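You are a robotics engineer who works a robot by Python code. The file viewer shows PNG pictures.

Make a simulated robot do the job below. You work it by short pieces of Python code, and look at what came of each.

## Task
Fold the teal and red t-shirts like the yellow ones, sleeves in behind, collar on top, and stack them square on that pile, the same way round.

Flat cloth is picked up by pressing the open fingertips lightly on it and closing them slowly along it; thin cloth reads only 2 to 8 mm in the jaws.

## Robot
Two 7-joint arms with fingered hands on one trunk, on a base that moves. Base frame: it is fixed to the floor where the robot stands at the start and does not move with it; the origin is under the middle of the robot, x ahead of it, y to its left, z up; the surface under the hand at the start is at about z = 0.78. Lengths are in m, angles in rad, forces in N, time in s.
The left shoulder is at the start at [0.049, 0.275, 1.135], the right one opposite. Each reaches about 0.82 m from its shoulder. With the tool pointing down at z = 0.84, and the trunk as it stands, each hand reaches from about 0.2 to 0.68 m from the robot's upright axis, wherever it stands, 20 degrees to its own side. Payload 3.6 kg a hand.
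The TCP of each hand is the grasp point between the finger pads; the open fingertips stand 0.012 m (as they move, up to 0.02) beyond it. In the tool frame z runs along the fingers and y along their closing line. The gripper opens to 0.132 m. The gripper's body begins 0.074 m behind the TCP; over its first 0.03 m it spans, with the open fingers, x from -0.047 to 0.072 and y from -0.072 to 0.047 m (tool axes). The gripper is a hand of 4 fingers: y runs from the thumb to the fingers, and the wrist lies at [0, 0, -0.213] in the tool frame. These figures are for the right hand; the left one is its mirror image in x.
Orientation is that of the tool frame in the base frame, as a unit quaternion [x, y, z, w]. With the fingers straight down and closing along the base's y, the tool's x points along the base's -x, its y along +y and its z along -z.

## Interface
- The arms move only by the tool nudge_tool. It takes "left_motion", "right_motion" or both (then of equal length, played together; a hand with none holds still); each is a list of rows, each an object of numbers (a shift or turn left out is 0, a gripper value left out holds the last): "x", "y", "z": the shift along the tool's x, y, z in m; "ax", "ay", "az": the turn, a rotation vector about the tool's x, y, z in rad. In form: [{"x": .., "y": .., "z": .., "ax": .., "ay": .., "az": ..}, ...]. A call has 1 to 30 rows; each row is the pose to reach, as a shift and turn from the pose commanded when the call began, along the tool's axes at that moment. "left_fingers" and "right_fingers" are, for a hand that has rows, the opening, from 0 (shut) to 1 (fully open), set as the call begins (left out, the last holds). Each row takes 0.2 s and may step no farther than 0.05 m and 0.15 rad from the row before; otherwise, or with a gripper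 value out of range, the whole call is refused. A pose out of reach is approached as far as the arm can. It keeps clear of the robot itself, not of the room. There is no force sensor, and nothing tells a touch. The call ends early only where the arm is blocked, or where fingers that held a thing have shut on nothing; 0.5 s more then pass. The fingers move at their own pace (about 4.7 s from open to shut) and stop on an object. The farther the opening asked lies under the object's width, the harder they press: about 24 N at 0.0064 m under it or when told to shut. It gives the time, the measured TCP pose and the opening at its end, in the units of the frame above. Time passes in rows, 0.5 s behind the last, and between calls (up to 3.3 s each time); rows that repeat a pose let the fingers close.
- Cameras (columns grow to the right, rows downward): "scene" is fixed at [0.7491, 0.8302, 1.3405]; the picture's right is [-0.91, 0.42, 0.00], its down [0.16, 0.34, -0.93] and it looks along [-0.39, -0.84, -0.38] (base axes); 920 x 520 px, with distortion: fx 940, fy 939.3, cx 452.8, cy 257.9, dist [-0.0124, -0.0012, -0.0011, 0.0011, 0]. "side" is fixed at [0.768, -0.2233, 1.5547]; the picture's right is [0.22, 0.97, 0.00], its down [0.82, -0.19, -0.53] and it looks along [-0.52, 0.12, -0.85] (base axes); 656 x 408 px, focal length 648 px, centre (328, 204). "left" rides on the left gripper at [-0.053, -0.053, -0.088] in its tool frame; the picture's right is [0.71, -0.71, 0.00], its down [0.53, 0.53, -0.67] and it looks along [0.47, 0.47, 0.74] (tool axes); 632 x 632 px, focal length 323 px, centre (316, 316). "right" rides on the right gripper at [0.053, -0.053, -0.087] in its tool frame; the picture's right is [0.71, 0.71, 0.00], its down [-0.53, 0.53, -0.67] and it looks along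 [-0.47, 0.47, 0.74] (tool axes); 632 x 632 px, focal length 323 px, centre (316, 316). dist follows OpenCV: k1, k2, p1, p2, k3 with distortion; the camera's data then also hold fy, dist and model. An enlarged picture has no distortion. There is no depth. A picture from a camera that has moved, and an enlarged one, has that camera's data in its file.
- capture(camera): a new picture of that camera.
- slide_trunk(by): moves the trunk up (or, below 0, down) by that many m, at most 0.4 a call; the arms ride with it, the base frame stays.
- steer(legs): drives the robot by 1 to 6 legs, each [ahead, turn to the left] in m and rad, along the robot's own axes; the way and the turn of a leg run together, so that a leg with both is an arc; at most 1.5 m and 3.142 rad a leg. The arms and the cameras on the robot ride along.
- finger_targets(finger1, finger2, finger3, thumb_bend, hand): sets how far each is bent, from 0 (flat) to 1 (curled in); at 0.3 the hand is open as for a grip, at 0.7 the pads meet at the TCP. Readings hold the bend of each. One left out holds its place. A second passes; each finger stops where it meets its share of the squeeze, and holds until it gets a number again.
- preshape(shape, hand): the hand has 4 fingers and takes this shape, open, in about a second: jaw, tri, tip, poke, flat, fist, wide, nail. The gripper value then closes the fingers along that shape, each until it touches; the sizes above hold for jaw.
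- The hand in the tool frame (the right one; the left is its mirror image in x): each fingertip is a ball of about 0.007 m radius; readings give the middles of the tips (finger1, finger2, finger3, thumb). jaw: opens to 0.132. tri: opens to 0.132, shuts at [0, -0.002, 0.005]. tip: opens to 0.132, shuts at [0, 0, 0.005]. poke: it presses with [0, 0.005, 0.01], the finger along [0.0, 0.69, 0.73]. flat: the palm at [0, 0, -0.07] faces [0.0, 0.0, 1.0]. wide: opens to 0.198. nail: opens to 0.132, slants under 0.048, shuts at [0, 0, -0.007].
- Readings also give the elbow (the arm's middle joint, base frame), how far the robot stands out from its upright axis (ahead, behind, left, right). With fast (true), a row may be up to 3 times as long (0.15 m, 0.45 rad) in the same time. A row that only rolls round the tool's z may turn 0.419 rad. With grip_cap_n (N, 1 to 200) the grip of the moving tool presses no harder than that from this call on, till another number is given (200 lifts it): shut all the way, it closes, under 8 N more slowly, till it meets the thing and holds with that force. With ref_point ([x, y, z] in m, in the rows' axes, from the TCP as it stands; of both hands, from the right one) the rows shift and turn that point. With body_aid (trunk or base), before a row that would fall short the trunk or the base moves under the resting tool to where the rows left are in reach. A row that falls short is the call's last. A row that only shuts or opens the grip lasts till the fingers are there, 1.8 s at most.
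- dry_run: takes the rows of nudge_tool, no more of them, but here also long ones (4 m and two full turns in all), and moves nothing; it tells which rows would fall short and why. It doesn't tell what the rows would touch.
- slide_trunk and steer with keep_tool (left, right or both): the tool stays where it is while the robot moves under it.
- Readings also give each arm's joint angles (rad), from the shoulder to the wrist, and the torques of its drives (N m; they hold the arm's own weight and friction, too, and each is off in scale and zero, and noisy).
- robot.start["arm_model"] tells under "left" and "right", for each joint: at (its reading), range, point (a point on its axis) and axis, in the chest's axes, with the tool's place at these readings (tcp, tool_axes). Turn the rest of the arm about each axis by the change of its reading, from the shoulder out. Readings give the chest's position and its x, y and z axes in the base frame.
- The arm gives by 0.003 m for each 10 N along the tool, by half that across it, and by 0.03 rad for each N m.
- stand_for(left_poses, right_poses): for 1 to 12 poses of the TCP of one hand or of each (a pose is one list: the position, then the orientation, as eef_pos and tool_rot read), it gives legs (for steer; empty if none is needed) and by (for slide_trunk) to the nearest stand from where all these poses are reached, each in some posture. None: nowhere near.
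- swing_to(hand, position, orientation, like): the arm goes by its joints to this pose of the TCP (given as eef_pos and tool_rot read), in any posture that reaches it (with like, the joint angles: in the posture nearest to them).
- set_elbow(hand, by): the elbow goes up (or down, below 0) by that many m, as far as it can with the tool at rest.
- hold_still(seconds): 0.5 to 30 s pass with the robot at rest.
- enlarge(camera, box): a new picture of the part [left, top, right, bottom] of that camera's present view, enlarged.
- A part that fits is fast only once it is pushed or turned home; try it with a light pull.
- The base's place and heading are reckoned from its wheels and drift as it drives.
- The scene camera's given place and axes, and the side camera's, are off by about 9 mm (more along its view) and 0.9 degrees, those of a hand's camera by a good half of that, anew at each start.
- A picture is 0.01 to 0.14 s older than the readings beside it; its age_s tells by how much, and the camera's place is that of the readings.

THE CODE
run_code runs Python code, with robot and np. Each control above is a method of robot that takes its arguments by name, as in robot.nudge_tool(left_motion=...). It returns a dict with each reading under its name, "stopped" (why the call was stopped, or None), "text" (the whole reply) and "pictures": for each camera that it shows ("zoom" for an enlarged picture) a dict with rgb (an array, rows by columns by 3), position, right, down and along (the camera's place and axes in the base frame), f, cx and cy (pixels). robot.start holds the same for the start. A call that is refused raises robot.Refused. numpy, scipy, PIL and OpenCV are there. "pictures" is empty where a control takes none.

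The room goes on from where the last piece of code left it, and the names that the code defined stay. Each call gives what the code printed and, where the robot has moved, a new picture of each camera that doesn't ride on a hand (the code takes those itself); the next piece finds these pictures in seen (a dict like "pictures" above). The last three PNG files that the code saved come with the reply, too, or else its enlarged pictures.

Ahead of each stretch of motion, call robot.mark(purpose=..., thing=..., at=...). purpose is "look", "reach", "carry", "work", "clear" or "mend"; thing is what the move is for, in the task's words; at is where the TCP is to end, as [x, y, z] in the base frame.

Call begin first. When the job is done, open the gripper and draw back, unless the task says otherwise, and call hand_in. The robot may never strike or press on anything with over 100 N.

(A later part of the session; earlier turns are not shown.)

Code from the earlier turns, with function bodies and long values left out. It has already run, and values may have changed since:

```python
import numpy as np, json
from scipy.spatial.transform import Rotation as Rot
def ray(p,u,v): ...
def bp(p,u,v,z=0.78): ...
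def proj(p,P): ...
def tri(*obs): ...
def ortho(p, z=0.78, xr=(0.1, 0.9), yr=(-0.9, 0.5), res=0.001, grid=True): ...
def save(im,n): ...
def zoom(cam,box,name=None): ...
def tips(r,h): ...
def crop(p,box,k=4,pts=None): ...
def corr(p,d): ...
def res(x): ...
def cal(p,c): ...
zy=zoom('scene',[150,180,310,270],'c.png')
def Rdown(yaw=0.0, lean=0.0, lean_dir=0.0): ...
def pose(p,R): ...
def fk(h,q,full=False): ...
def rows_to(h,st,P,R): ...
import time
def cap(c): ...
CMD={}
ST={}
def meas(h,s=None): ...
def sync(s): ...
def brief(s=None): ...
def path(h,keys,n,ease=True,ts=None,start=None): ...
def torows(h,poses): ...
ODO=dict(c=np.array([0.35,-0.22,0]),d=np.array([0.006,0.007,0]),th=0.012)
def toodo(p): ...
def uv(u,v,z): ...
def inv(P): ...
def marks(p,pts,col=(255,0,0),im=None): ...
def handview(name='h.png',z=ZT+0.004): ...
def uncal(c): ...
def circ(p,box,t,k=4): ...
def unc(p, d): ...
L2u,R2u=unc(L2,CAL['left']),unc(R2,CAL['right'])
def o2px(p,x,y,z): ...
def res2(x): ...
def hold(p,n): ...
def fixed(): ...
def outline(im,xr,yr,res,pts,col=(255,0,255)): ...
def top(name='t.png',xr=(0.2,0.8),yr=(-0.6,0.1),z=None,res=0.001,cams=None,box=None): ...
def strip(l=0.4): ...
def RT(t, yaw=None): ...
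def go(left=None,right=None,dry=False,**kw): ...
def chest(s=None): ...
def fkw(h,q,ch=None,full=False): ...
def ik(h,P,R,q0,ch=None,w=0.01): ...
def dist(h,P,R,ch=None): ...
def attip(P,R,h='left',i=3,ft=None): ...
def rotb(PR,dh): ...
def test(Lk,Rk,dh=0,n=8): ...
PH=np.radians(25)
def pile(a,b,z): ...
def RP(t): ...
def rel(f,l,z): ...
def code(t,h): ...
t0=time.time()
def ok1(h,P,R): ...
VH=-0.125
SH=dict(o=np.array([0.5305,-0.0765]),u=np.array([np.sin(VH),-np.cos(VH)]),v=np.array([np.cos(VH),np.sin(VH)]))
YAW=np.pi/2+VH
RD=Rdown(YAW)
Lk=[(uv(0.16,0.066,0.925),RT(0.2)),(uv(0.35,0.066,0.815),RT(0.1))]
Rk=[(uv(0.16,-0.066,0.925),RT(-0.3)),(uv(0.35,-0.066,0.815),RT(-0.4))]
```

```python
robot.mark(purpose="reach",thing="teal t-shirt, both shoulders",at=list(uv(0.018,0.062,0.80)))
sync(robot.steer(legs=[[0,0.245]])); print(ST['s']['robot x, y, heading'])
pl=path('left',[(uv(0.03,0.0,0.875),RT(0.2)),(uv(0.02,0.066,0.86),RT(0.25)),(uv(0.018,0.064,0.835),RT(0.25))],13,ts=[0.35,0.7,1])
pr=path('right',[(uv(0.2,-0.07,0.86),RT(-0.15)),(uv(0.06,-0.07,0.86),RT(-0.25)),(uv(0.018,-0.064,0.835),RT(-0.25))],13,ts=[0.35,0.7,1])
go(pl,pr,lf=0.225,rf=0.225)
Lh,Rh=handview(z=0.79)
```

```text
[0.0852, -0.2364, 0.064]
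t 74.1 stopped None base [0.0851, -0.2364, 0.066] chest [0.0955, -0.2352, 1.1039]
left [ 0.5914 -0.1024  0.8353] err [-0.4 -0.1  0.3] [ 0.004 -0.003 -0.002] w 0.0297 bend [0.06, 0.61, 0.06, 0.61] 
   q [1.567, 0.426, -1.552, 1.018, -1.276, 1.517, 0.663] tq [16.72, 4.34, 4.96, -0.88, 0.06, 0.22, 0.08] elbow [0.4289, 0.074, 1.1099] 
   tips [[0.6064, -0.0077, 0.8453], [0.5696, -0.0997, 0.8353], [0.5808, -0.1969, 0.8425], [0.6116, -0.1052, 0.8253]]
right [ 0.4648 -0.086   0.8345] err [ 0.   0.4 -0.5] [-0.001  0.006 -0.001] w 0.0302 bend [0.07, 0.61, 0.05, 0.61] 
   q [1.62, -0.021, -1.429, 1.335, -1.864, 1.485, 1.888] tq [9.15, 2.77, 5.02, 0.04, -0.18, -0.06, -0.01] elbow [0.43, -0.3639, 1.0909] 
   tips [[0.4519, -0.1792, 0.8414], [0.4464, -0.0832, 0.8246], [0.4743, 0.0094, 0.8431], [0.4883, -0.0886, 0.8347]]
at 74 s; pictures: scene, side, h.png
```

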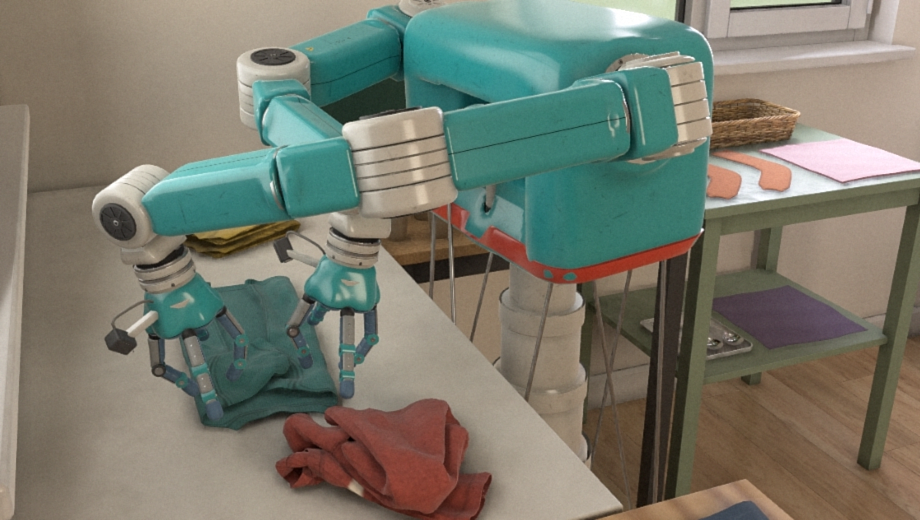

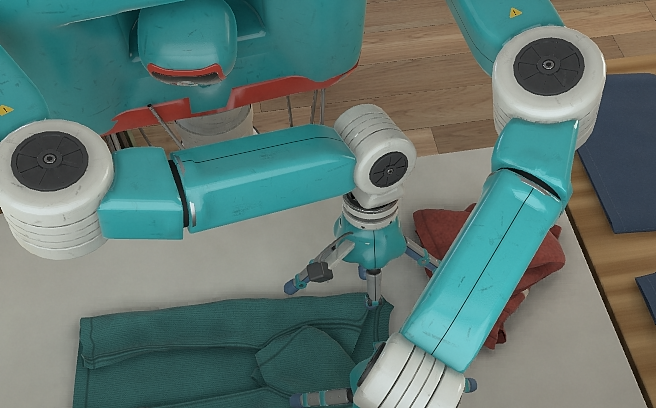

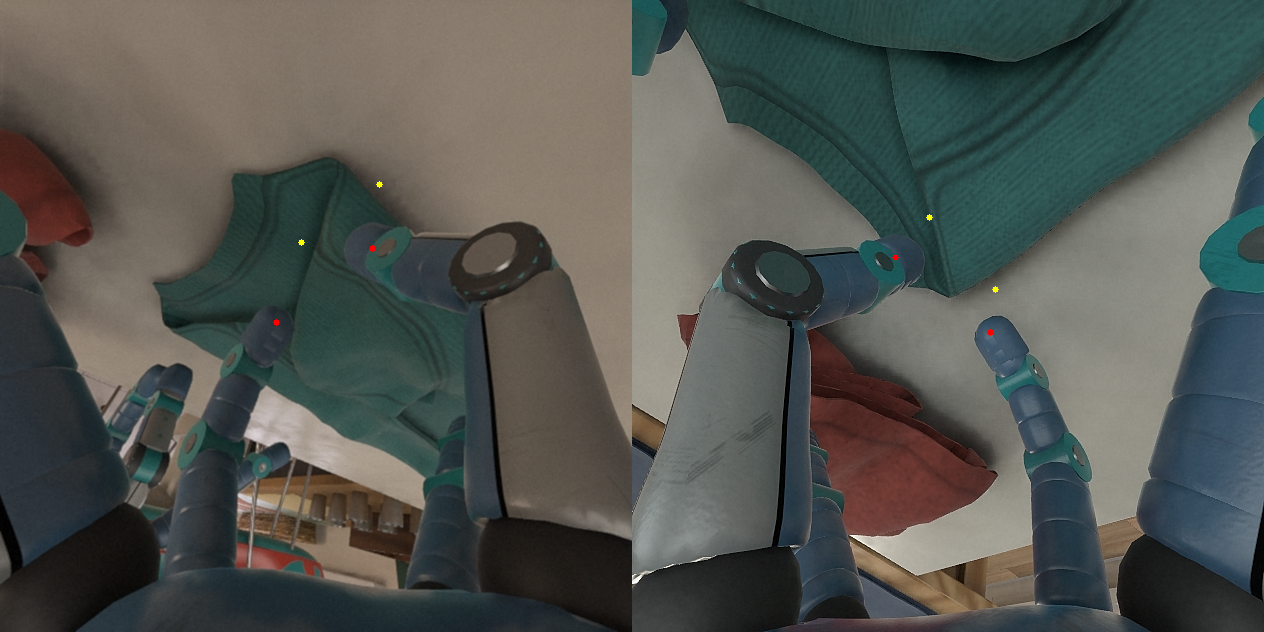

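```python
U0=0.021
go(path('left',[(uv(U0,0.063,0.799),RT(0.25))],5),path('right',[(uv(U0,-0.063,0.798),RT(-0.25))],5))
go(hold(path('left',[(uv(U0,0.062,0.796),RT(0.25))],5,ease=False),3),hold(path('right',[(uv(U0,-0.062,0.795),RT(-0.25))],5,ease=False),3),lf=0,rf=0)
robot.mark(purpose="work",thing="teal t-shirt, fold the collar end over to the hem",at=list(uv(0.35,0.064,0.815)))
go(path('left',[(uv(U0+0.008,0.064,0.825),RT(0.25)),(uv(0.05,0.066,0.86),RT(0.25))],5),path('right',[(uv(U0+0.008,-0.064,0.825),RT(-0.25)),(uv(0.05,-0.066,0.86),RT(-0.25))],5))
Lh,Rh=handview(z=0.79); zoom('scene',[120,260,400,440],'z.png');
```

```text
t 75.5 stopped None base [0.0851, -0.2364, 0.066] chest [0.0949, -0.2353, 1.104]
left [ 0.5916 -0.1053  0.8024] err [ 1.2 -0.1  3.4] [ 0.001 -0.009 -0.001] w 0.0302 bend [0.06, 0.61, 0.06, 0.61] 
   q [1.518, 0.384, -1.571, 0.969, -1.306, 1.47, 0.646] tq [13.77, 2.85, 3.5, 0.18, 0.13, 0.15, 0.08] elbow [0.4279, 0.0659, 1.0909] 
   tips [[0.6064, -0.0105, 0.8122], [0.5698, -0.1026, 0.8022], [0.5811, -0.1997, 0.8098], [0.6092, -0.1073, 0.7938]]
right [ 0.4638 -0.0886  0.7991] err [-1.6  0.9  1.1] [-0.001  0.006 -0.001] w 0.0305 bend [0.07, 0.62, 0.05, 0.61] 
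   q [1.564, -0.042, -1.485, 1.306, -1.908, 1.433, 1.892] tq [8.74, 3.25, 4.39, 0.14, -0.14, 0.13, -0.1] elbow [0.4259, -0.3641, 1.071] 
   tips [[0.4509, -0.1818, 0.806], [0.4458, -0.0867, 0.7903], [0.4733, 0.0068, 0.8077], [0.4873, -0.0912, 0.7993]]
t 79.1 stopped None base [0.0851, -0.2364, 0.066] chest [0.0941, -0.2357, 1.1039]
left [ 0.5899 -0.1054  0.7996] err [ 0.5 -0.3  3.6] [ 0.001 -0.006 -0.001] w 0.0 bend [0.27, 0.66, 0.2, 0.7] 
   q [1.513, 0.382, -1.571, 0.967, -1.306, 1.468, 0.642] tq [13.2, 2.81, 3.04, -0.25, -0.01, 0.21, 0.1] elbow [0.428, 0.0661, 1.089] 
   tips [[0.5982, -0.0298, 0.7959], [0.5776, -0.1036, 0.7934], [0.5792, -0.1865, 0.7979], [0.5914, -0.1063, 0.7937]]
right [ 0.4649 -0.089   0.8002] err [-1.5  0.6  5.2] [ 0.001  0.004 -0.002] w 0.0 bend [0.24, 0.68, 0.27, 0.7] 
   q [1.566, -0.042, -1.484, 1.302, -1.908, 1.433, 1.887] tq [6.75, 2.67, 2.27, -0.85, -0.16, -0.39, -0.04] elbow [0.4259, -0.3641, 1.071] 
   tips [[0.4554, -0.1669, 0.7991], [0.4607, -0.0875, 0.7901], [0.4754, -0.0134, 0.7965], [0.4731, -0.0898, 0.7934]]
t 81.3 stopped None base [0.0851, -0.2364, 0.064] chest [0.0953, -0.2351, 1.1038]
left [ 0.5899 -0.1349  0.8607] err [ 0.1 -0.6  0.7] [ 0.004 -0.003 -0.004] w 0.0 bend [0.27, 0.66, 0.2, 0.7] 
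   q [1.618, 0.365, -1.527, 0.974, -1.251, 1.56, 0.698] tq [16.43, 3.73, 4.95, -1.12, 0.09, 0.14, 0.02] elbow [0.4298, 0.0499, 1.1219] 
   tips [[0.5984, -0.0594, 0.8572], [0.5776, -0.1331, 0.8546], [0.579, -0.215, 0.8588], [0.5914, -0.1358, 0.8548]]
right [ 0.4585 -0.1184  0.8607] err [-0.3 -0.5  0.7] [ 0.     0.001 -0.001] w 0.0 bend [0.27, 0.68, 0.27, 0.7] 
   q [1.637, 0.101, -1.401, 1.531, -1.84, 1.534, 1.957] tq [9.62, 3.04, 5.44, 0.03, -0.07, 0.02, -0.09] elbow [0.4449, -0.396, 1.1072] 
   tips [[0.4498, -0.1946, 0.8568], [0.454, -0.1172, 0.8499], [0.4689, -0.0428, 0.857], [0.4667, -0.1192, 0.8539]]
at 82 s; pictures: scene, side, h.png, z.png
```

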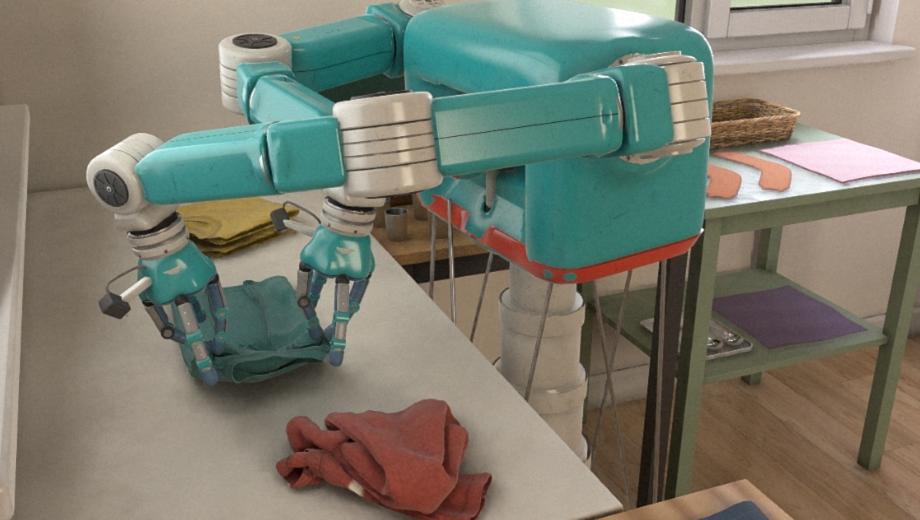

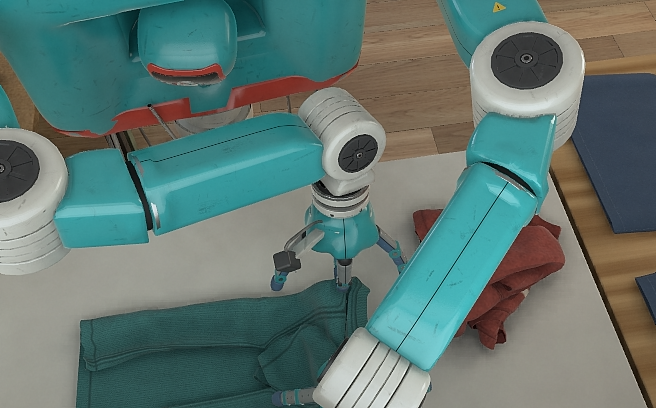

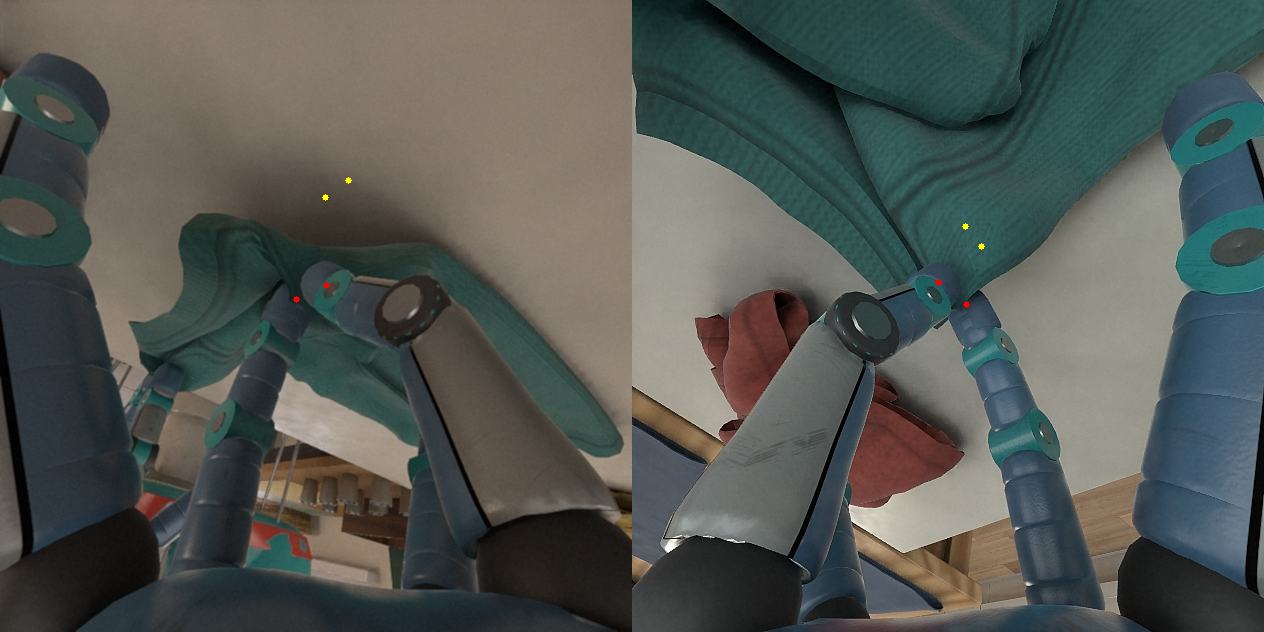

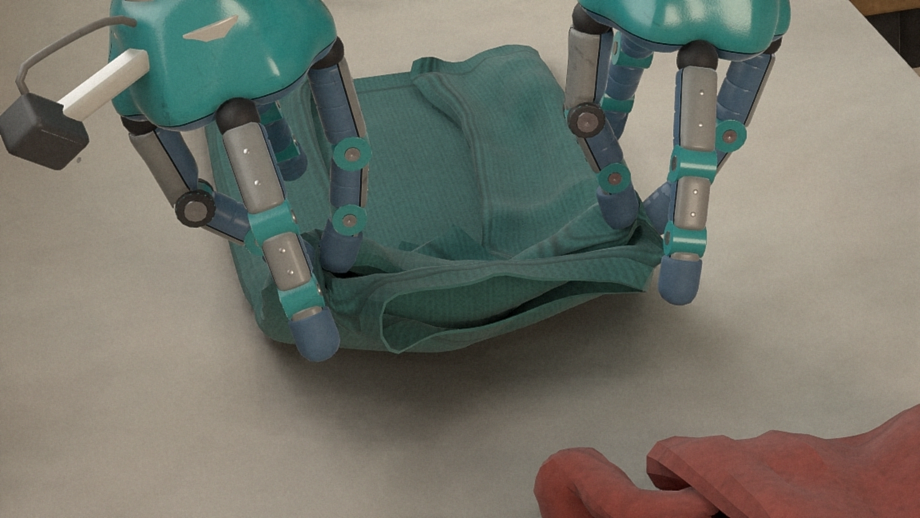

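```python
def RTF(t,f,yaw=None): # lean t toward +v, then f toward +u
    return Rot.from_rotvec(np.r_[SH['v'],0]*f).as_matrix()@RT(t,yaw)
print((-RTF(0,0.3)[:,2])[:2]@SH['u'])
pl=path('left',[(uv(0.09,0.068,0.905),RT(0.22)),(uv(0.16,0.068,0.935),RT(0.2))],6)
pr=path('right',[(uv(0.09,-0.068,0.905),RT(-0.27)),(uv(0.16,-0.068,0.935),RT(-0.3))],6)
go(pl,pr,quiet=True)
s=robot.steer(legs=[[0,-0.45]],keep_tool='both'); ST['s']=s; brief(); sync(s)
Lh,Rh=handview(z=0.79); zoom('scene',[120,200,400,440],'z.png');
```

```text
0.29552020666133955
t 88.1 stopped None base [0.0918, -0.2099, -0.381] chest [0.1007, -0.2138, 1.1049]
left [ 0.5742 -0.2417  0.935 ] err [-3.8  2.   0. ] [-0.001  0.002 -0.   ] w 0.0 bend [0.27, 0.66, 0.19, 0.7] 
   q [1.681, 0.841, -1.499, 1.58, -1.171, 1.468, 1.286] tq [15.63, 3.86, 6.26, -1.19, 0.13, 0.18, 0.03] elbow [0.549, 0.032, 1.1849] 
   tips [[0.5826, -0.1662, 0.931], [0.5621, -0.24, 0.9283], [0.5645, -0.323, 0.9322], [0.576, -0.2426, 0.9292]]
right [ 0.4398 -0.2246  0.9347] err [-3.3  2.2 -0.3] [-0.    -0.003  0.003] w 0.0 bend [0.27, 0.68, 0.27, 0.7] 
   q [1.768, 0.126, -1.292, 1.731, -1.792, 1.553, 1.703] tq [9.02, 3.8, 5.5, -0.15, -0.24, 0.01, -0.02] elbow [0.3461, -0.5041, 1.1542] 
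   tips [[0.4316, -0.3009, 0.9309], [0.4359, -0.2235, 0.9237], [0.4501, -0.149, 0.931], [0.4483, -0.2254, 0.9284]]
at 88 s; pictures: scene, side, h.png, z.png
```

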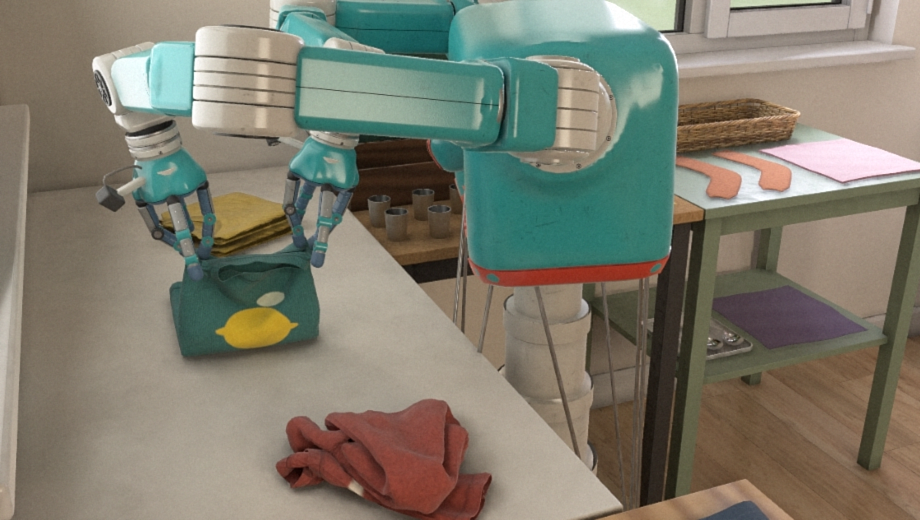

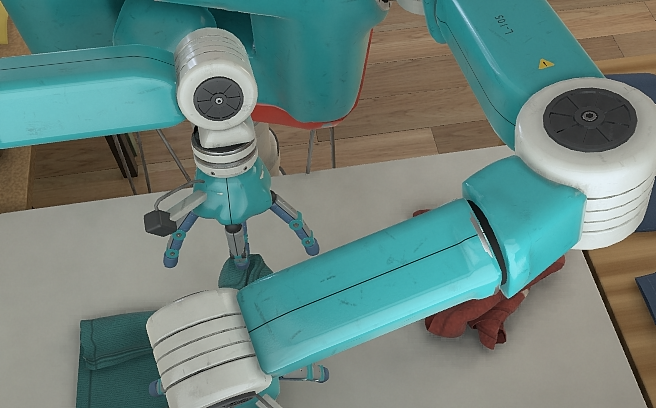

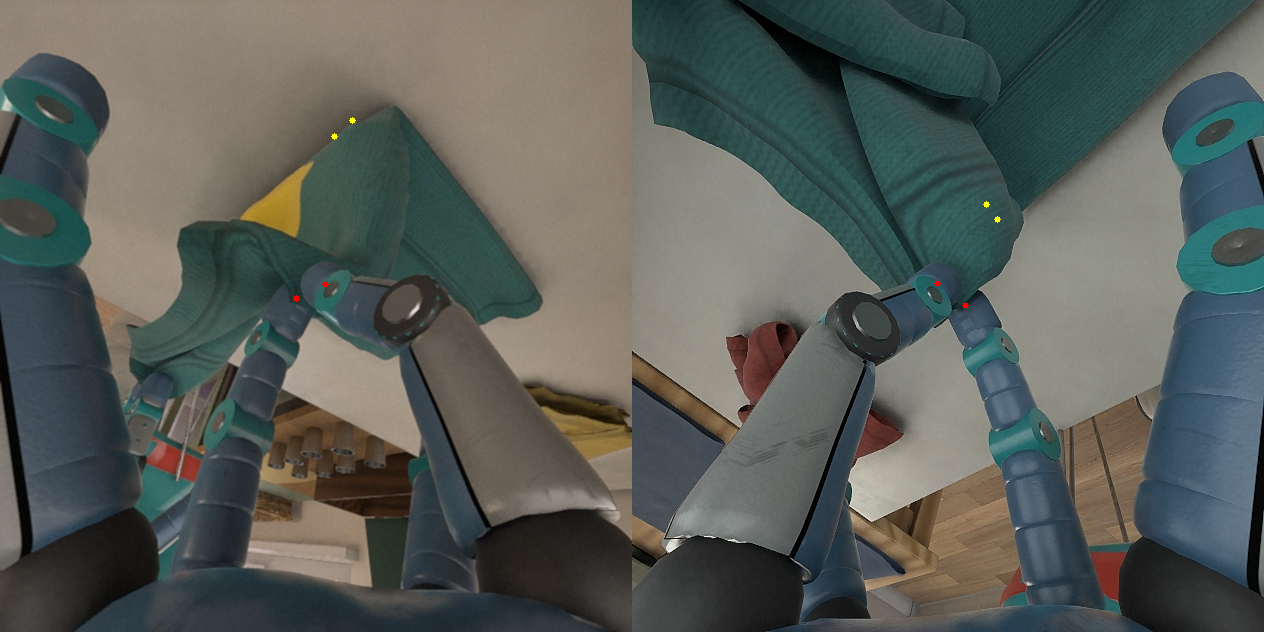

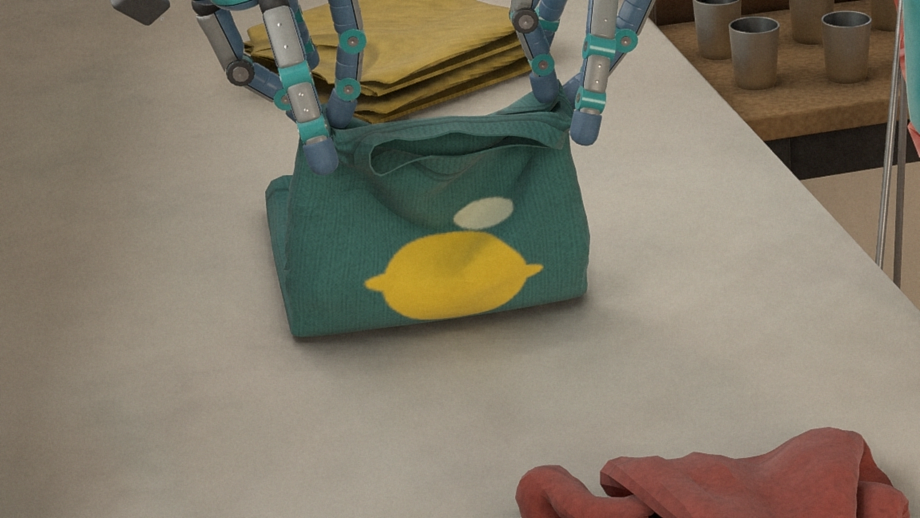

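```python
pl=path('left',[(uv(0.245,0.067,0.905),RTF(0.15,0.15)),(uv(0.32,0.067,0.838),RTF(0.05,0.3))],9)
pr=path('right',[(uv(0.245,-0.069,0.905),RTF(-0.33,0.15)),(uv(0.32,-0.069,0.838),RTF(-0.35,0.3))],9)
go(pl,pr)
def pk(): return [uv(0.187,-.082,0),uv(0.187,.082,0),uv(0.378,.082,0),uv(0.378,-.082,0)]
Lh,Rh=handview(z=0.79); zS=toodo(cal(zoom('scene',[140,230,360,380],'z.png'),'scene')); top(box=pk(),yr=(-0.6,-0.1),xr=(0.3,0.7),z=0.79,res=0.0007)
```

```text
t 90.9 stopped None base [0.0918, -0.21, -0.381] chest [0.1007, -0.214, 1.1052]
left [ 0.5575 -0.4017  0.8381] err [0.4 0.7 0.1] [-0.003 -0.004  0.002] w 0.0 bend [0.27, 0.66, 0.19, 0.7] 
   q [1.665, -0.031, -1.588, 0.59, -1.407, 1.641, 1.187] tq [16.26, 4.42, 3.55, -1.06, -0.14, 0.12, 0.14] elbow [0.455, -0.2001, 1.0998] 
   tips [[0.566, -0.3284, 0.8566], [0.5469, -0.3977, 0.83], [0.5483, -0.4802, 0.8131], [0.5603, -0.4011, 0.8327]]
right [ 0.4219 -0.3853  0.8378] err [-0.2  0.1 -0.2] [-0.003  0.003 -0.001] w 0.0 bend [0.27, 0.68, 0.27, 0.7] 
   q [1.312, 0.738, -1.407, 2.201, -2.173, 1.155, 1.621] tq [9.34, 3.36, 5.3, 2.03, -0.09, -0.14, -0.02] elbow [0.252, -0.7061, 1.07] 
   tips [[0.414, -0.4571, 0.8118], [0.4194, -0.3815, 0.8284], [0.4324, -0.312, 0.8566], [0.4309, -0.3845, 0.8322]]
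at 91 s; pictures: scene, side, h.png, z.png, t.png
```

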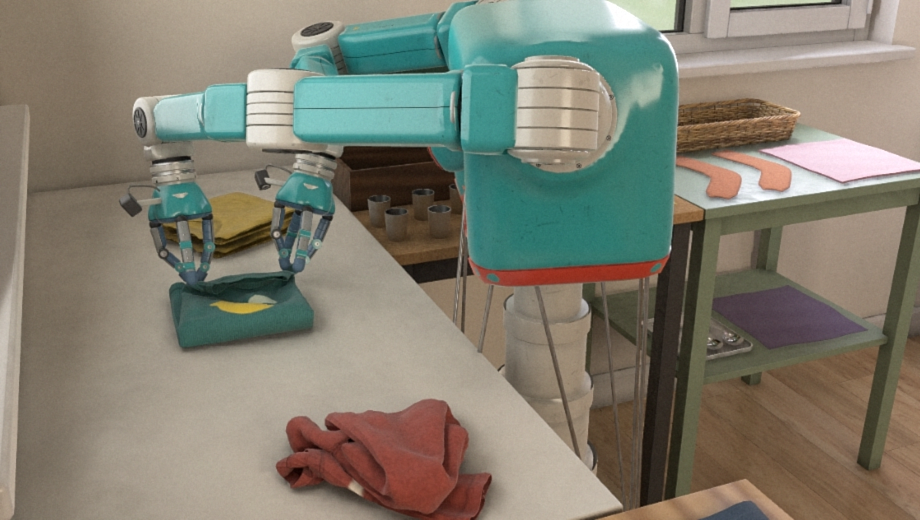

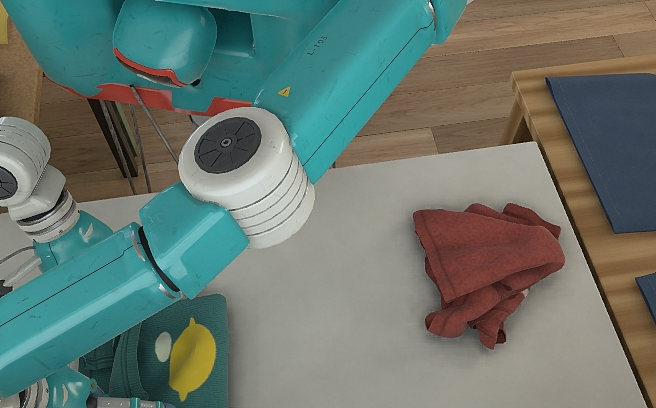

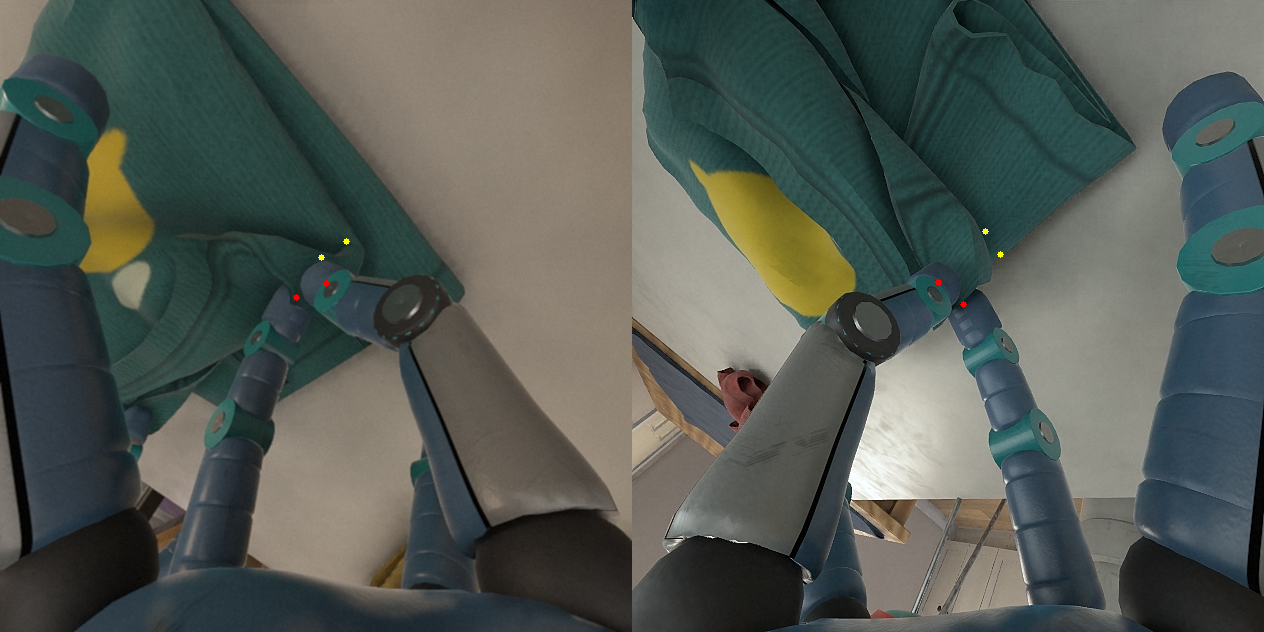

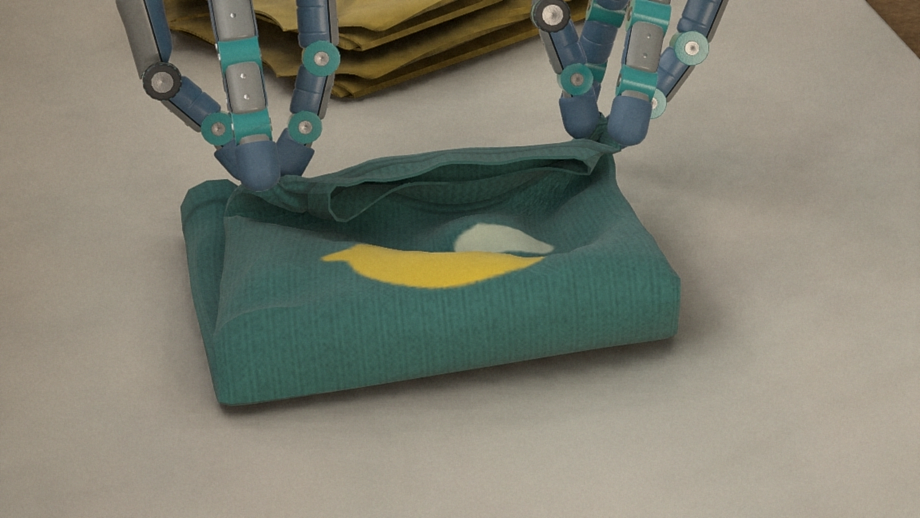

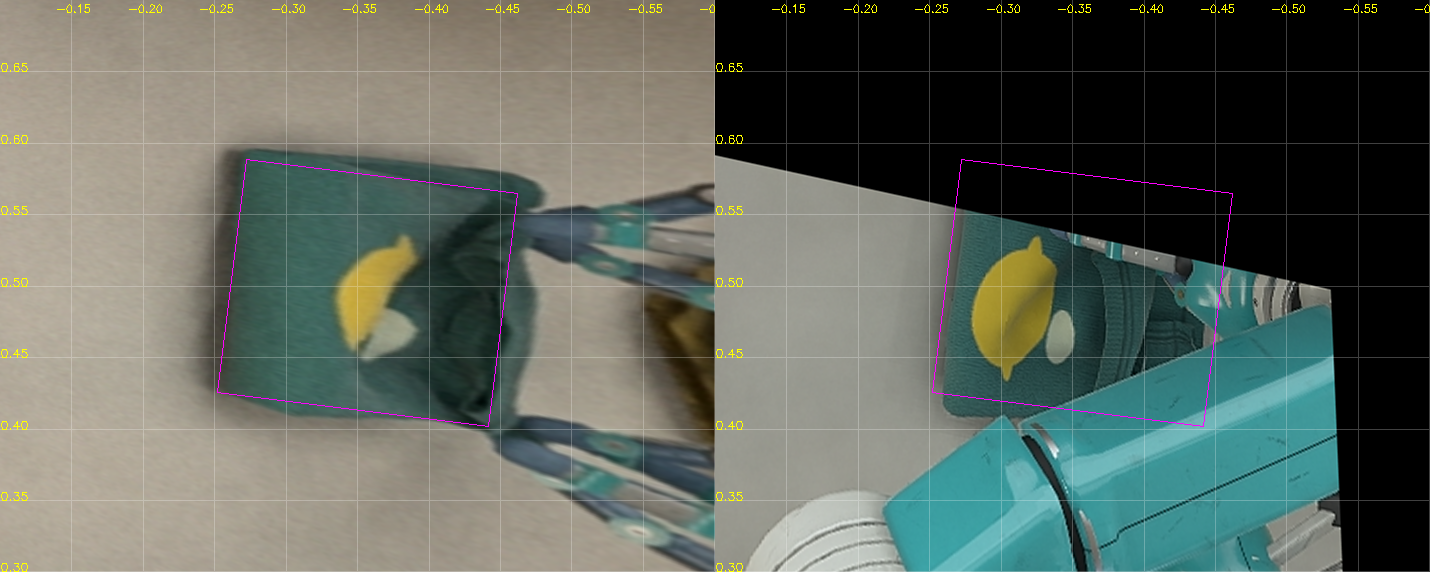

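```python
go(path('left',[(uv(0.329,0.071,0.823),RTF(0.05,0.24))],3),path('right',[(uv(0.329,-0.065,0.823),RTF(-0.35,0.26))],3),quiet=True)
robot.mark(purpose="clear",thing="teal t-shirt",at=list(uv(0.33,0.075,0.86)))
pl=[CMD['left']]*4+path('left',[(uv(0.338,0.073,0.835),RTF(0.05,0.12)),(uv(0.335,0.073,0.862),RTF(0.05,0.0))],6)
pr=[CMD['right']]*4+path('right',[(uv(0.338,-0.068,0.835),RTF(-0.33,0.12)),(uv(0.335,-0.072,0.862),RTF(-0.3,0.0))],6)
go(pl,pr,lf=0.25,rf=0.25)
Lh,Rh=handview(z=0.805); zS=toodo(cal(zoom('scene',[140,230,360,380],'z.png'),'scene')); top(box=pk(),yr=(-0.6,-0.1),xr=(0.3,0.7),z=0.803,res=0.0007,cams=[Lh,Rh])
```

```text
t 96.1 stopped None base [0.0918, -0.2099, -0.381] chest [0.1009, -0.2143, 1.104]
left [ 0.5615 -0.4182  0.8623] err [ 0.3 -0.2  0.3] [ 0.001 -0.     0.002] w 0.0335 bend [0.05, 0.6, 0.05, 0.6] 
   q [1.609, 0.223, -1.395, 0.977, -1.482, 1.466, 1.316] tq [16.44, 3.44, 4.99, -0.82, 0.04, 0.19, 0.03] elbow [0.506, -0.1389, 1.1101] 
   tips [[0.574, -0.3231, 0.8712], [0.5386, -0.4155, 0.8583], [0.5495, -0.5134, 0.8723], [0.5849, -0.4212, 0.8562]]
right [ 0.4165 -0.4001  0.8617] err [-0.8 -0.2 -0.3] [ 0.004 -0.003 -0.005] w 0.0345 bend [0.05, 0.6, 0.06, 0.59] 
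   q [1.489, 0.63, -1.422, 2.154, -1.993, 1.438, 1.611] tq [9.03, 2.96, 4.92, 0.57, -0.18, -0.13, -0.03] elbow [0.287, -0.671, 1.1091] 
   tips [[0.4012, -0.4953, 0.8702], [0.3971, -0.3973, 0.8501], [0.4266, -0.3047, 0.8699], [0.4414, -0.404, 0.8637]]
at 96 s; pictures: scene, side, h.png, z.png, t.png
```

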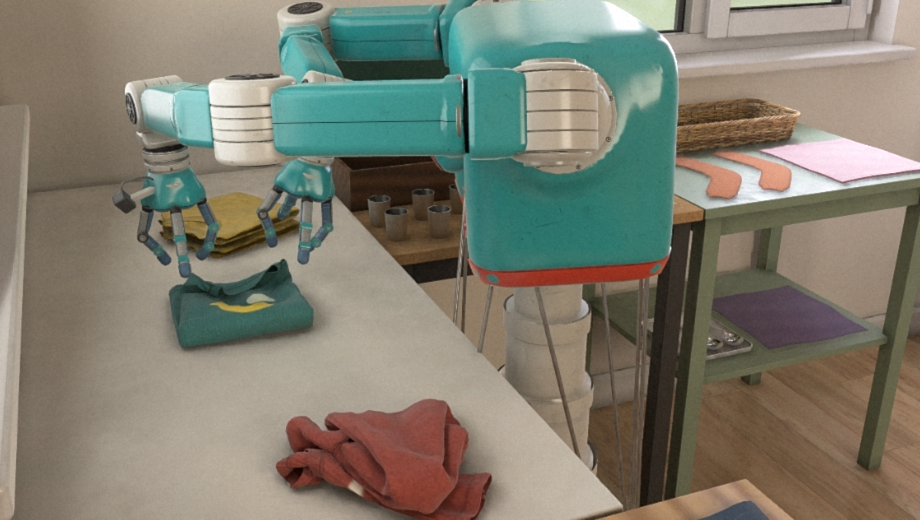

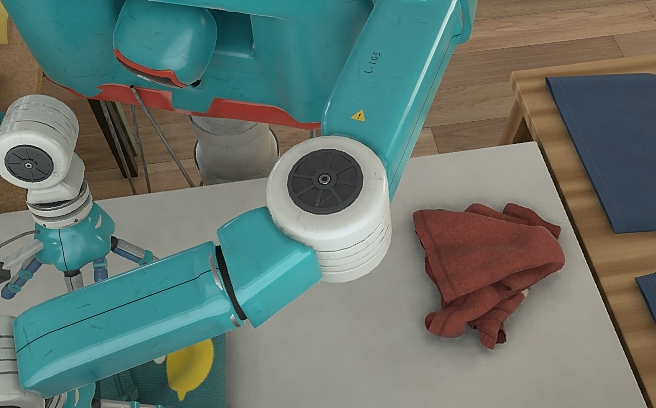

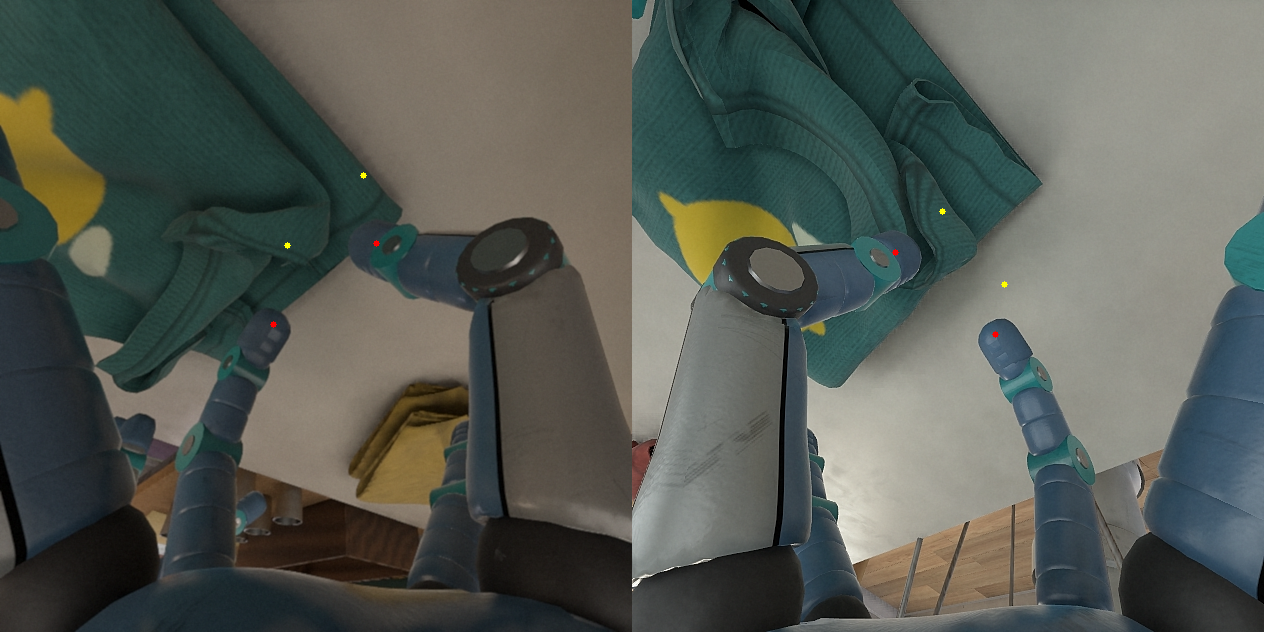

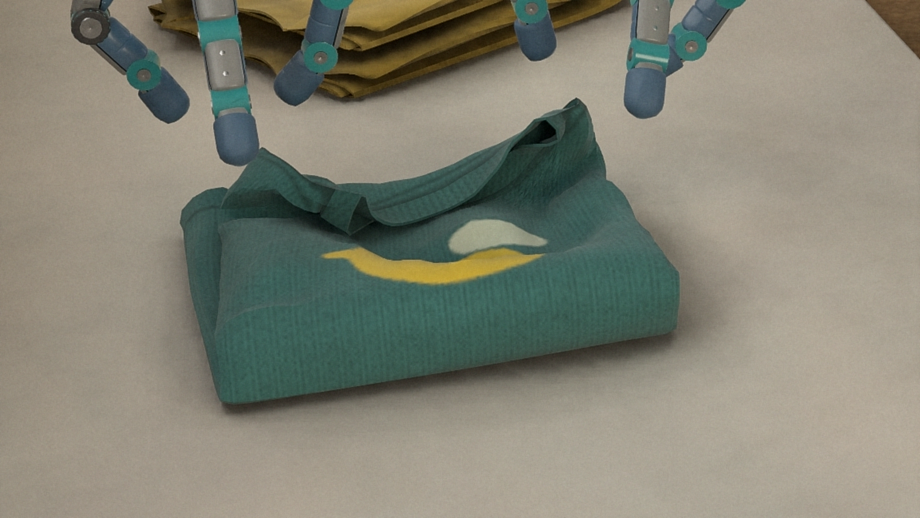

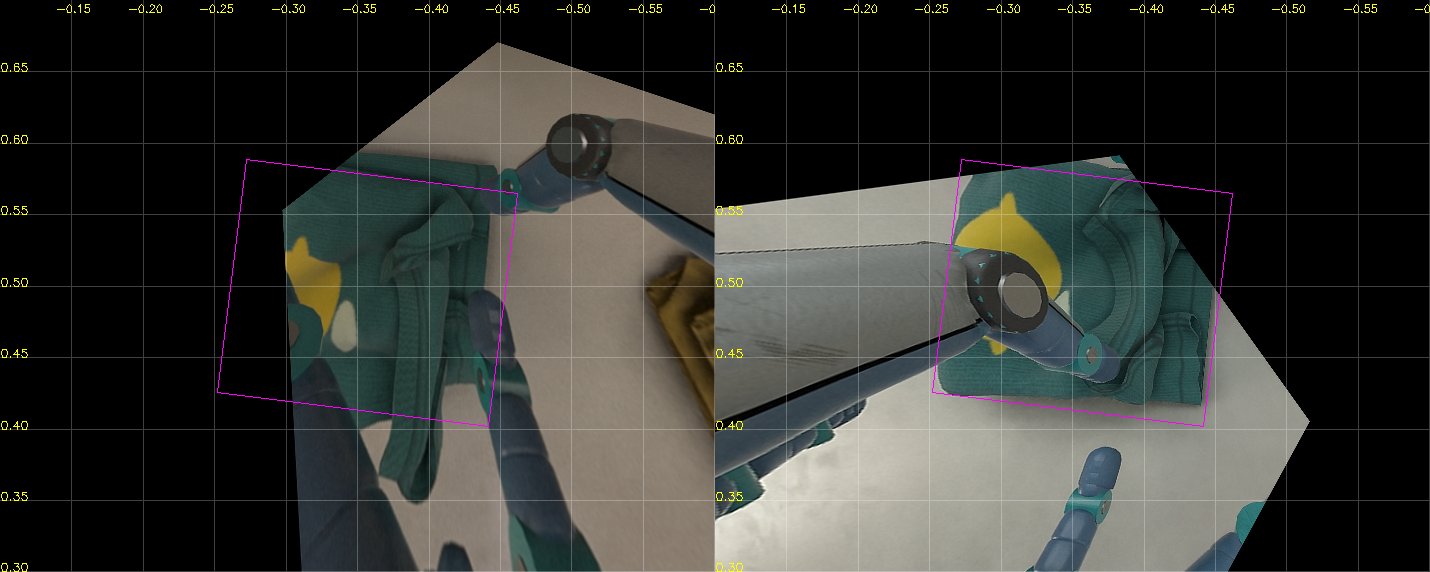

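```python
def tr(n,*o):
    X,r=tri(*o); print(n,inv(X),X[2],r)
tr('leaf',(Lh,90,252),(zS,498,238))
tr('lemon tip far',(Lh,36,90),(Rh,30,193),(zS,322,258))
tr('neck far',(Lh,166,235),(Rh,95,147),(zS,352,232))
tr('corner near',(Lh,130,388),(zS,578,99))
tr('corner far',(Lh,290,262),(zS,262,150))
tr('fold near',(Rh,205,387),(zS,678,275))
print('hem near',inv(bp(Rh,410,184,0.785)),'hem far',inv(bp(Lh,402,212,0.787)))
```

```text
leaf [ 0.2695 -0.0246] 0.8047 [0.0001, 0.0001]
lemon tip far [0.2407 0.0463] 0.8201 [0.0033, 0.0039, 0.002]
neck far [0.2879 0.0297] 0.815 [0.0078, 0.0049, 0.008]
corner near [ 0.3233 -0.0667] 0.839 [0.0004, 0.0004]
corner far [0.3324 0.0597] 0.8288 [0.0018, 0.0018]
fold near [ 0.2052 -0.0834] 0.8085 [0.0026, 0.0026]
hem near [ 0.3736 -0.0702] hem far [0.3687 0.0961]
at 96 s; pictures: none, as the robot has not moved
```

```python
Ra=RTF(0.1,0.08); Rb=RTF(-0.2,0.08); Ra2=RTF(0.08,0.0); Rb2=RTF(-0.2,0.0)
robot.mark(purpose="work",thing="teal t-shirt, smooth the collar end down",at=list(uv(0.39,0.075,0.81)))
pl=path('left',[attip(uv(0.275,0.046,0.845),Ra,'left',1),attip(uv(0.262,0.046,0.813),Ra,'left',1)],7)
pr=path('right',[attip(uv(0.275,-0.05,0.848),Rb,'right',3),attip(uv(0.262,-0.05,0.812),Rb,'right',3)],7)
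pl2=path('left',[attip(uv(0.32,0.05,0.811),Ra,'left',1),attip(uv(0.385,0.056,0.808),Ra2,'left',1),attip(uv(0.39,0.056,0.845),Ra2,'left',1)],14,start=pl[-1])
pr2=path('right',[attip(uv(0.32,-0.048,0.811),Rb,'right',3),attip(uv(0.385,-0.042,0.808),Rb2,'right',3),attip(uv(0.39,-0.042,0.845),Rb2,'right',3)],14,start=pr[-1])
print(max(dist('left',*p) for p in pl2))
go(pl+pl2,pr+pr2)
Lh,Rh=handview(z=0.805); zS=toodo(cal(zoom('scene',[140,230,360,380],'z.png'),'scene')); top(box=pk(),yr=(-0.6,-0.1),xr=(0.3,0.7),z=0.80,res=0.0007,cams=[Lh,Rh])
```

```text
0.611
DRY: left hand would fall short: row 15, 16, 17, 18, 19, 20, 21 (row 15: the arm would meet the robot's body; short by 0.003 m and 0.0 rad; no clear posture reaches the last pose from here; it does with the base 0.1 m ahead and 0.0 to the left; it does with the tool turned by [-0.209, -0.157, 0.017] rad about the base axes; with body_aid the robot looks for a place from which the rows are in reach)
left fingertips at the last pose, as now bent (base frame): [[0.573, -0.378, 0.857], [0.537, -0.47, 0.845], [0.549, -0.569, 0.858], [0.583, -0.476, 0.842]]
right fingertips at the last pose, as now bent (base frame): [[0.401, -0.55, 0.855], [0.393, -0.452, 0.836], [0.425, -0.359, 0.855], [0.439, -0.458, 0.846]]
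Traceback (most recent call last):
  File "code58", line 9, in <module>
    go(pl+pl2,pr+pr2)
    ~~^^^^^^^^^^^^^^^
  File "code28", line 11, in go
    if not dry: raise RuntimeError('not in reach')
                ^^^^^^^^^^^^^^^^^^^^^^^^^^^^^^^^^^
RuntimeError: not in reach
at 96 s; pictures: scene, side
```

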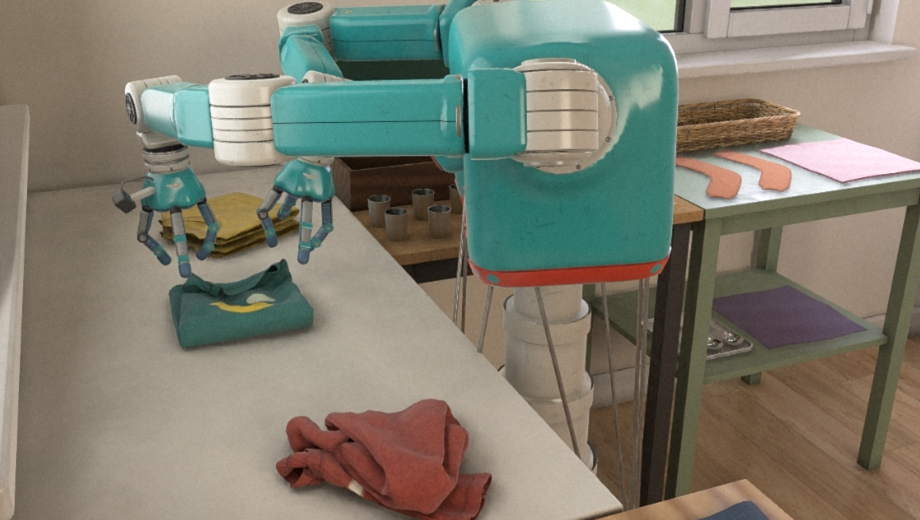

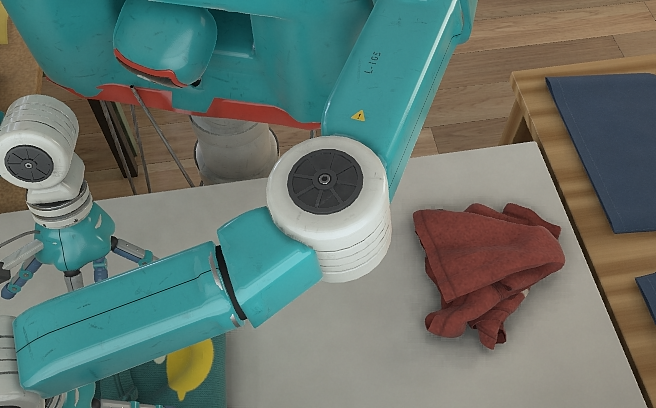

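```python
tl=tips(ST['s'],'left');trr=tips(ST['s'],'right')
print(proj(zS,np.r_[tl[[3,0,1]],trr[[3,2]]]).round(0).tolist(),'seen (168,103),(237,142),(295,87),(538,42),(644,98)')
fs,fd=fixed()
zL=cal(zoom('left',[330,360,490,520],'a.png'),'left')
zY=toodo(cal(zoom('scene',[150,180,310,270],'b.png'),'scene'))
save(crop(fd,(0,230,200,408),5,np.r_[tl,trr]),'c.png')
```

```text
[[163.0, 92.0], [232.0, 142.0], [282.0, 75.0], [524.0, 37.0], [626.0, 101.0]] seen (168,103),(237,142),(295,87),(538,42),(644,98)
at 96 s; pictures: a.png, b.png, c.png
```

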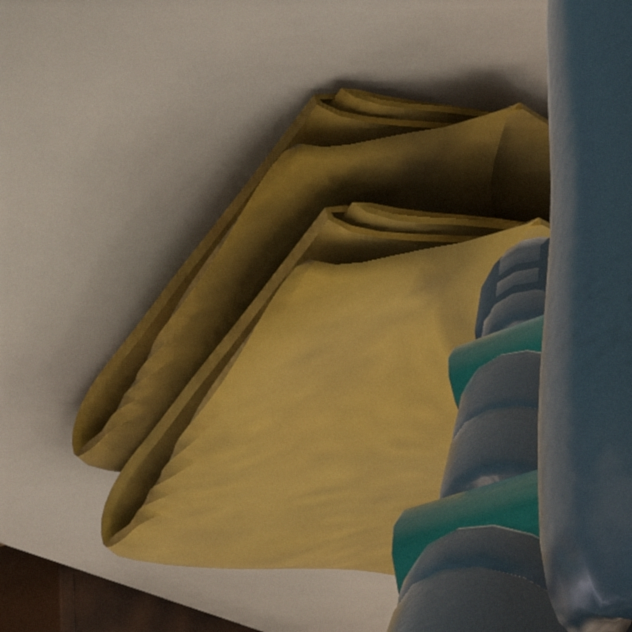

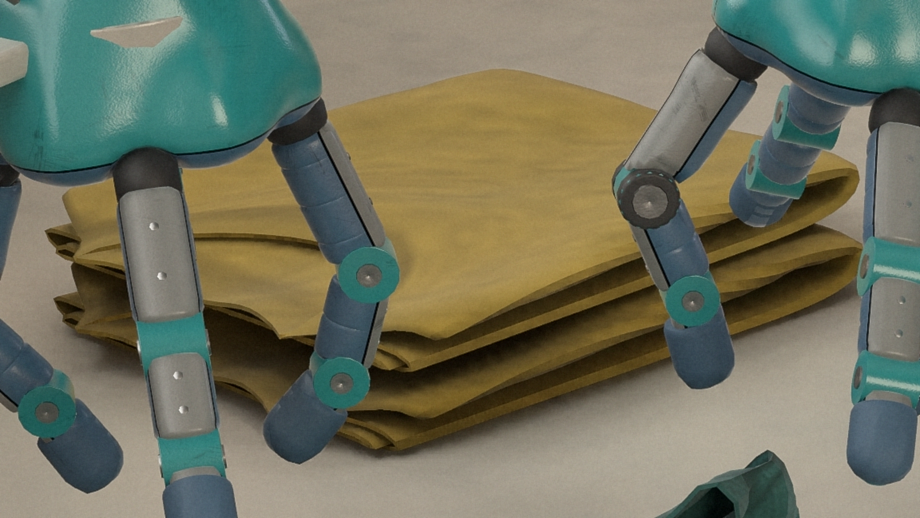

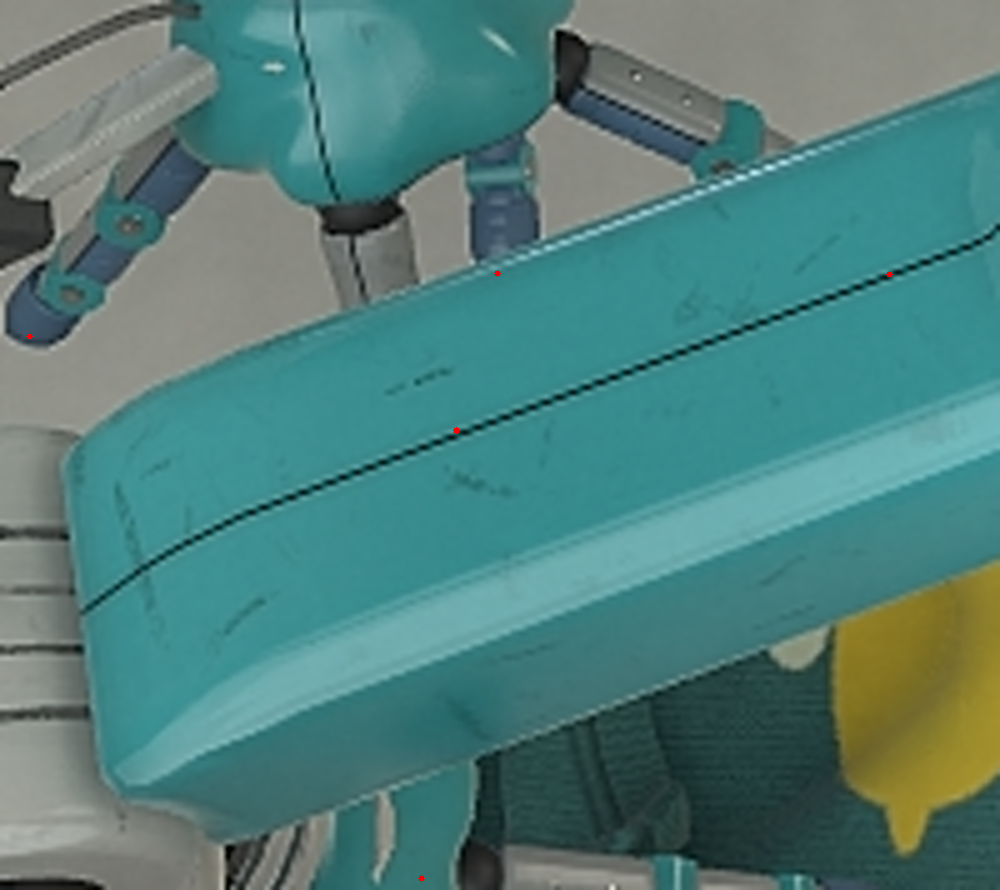

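```python
ODO['d']=ODO['d']+[0.004,-0.001,0]
zY=toodo(cal(zy,'scene'))
for n,a,b in (('bottom hem',(315,97),(398,448)),('top hem',(326,208),(408,369)),('shoulder',(303,261),(445,338)),('neck',(541,218),(282,337)),('fold',(106,545),(857,170)),('fold b',(76,455),(863,250))):
    print(n,tri((zL,*a),(zY,*b)))
R2c=cal(R2u,'right')
save(np.hstack([ortho(R2c,z=0.816,xr=(0.28,0.62),yr=(-0.85,-0.52),res=0.0005),ortho(zY,z=0.816,xr=(0.28,0.62),yr=(-0.85,-0.52),res=0.0005)]),'a.png')
```

```text
bottom hem (array([ 0.4843, -0.573 ,  0.7833]), [0.0035, 0.0035])
top hem (array([ 0.4797, -0.5749,  0.8058]), [0.0036, 0.0036])
shoulder (array([ 0.4684, -0.5794,  0.8114]), [0.0033, 0.0033])
neck (array([ 0.5083, -0.602 ,  0.8101]), [0.0035, 0.0035])
fold (array([ 0.3293, -0.6534,  0.8178]), [0.0037, 0.0037])
fold b (array([ 0.3319, -0.6412,  0.797 ]), [0.0039, 0.0039])
at 96 s; pictures: a.png
```

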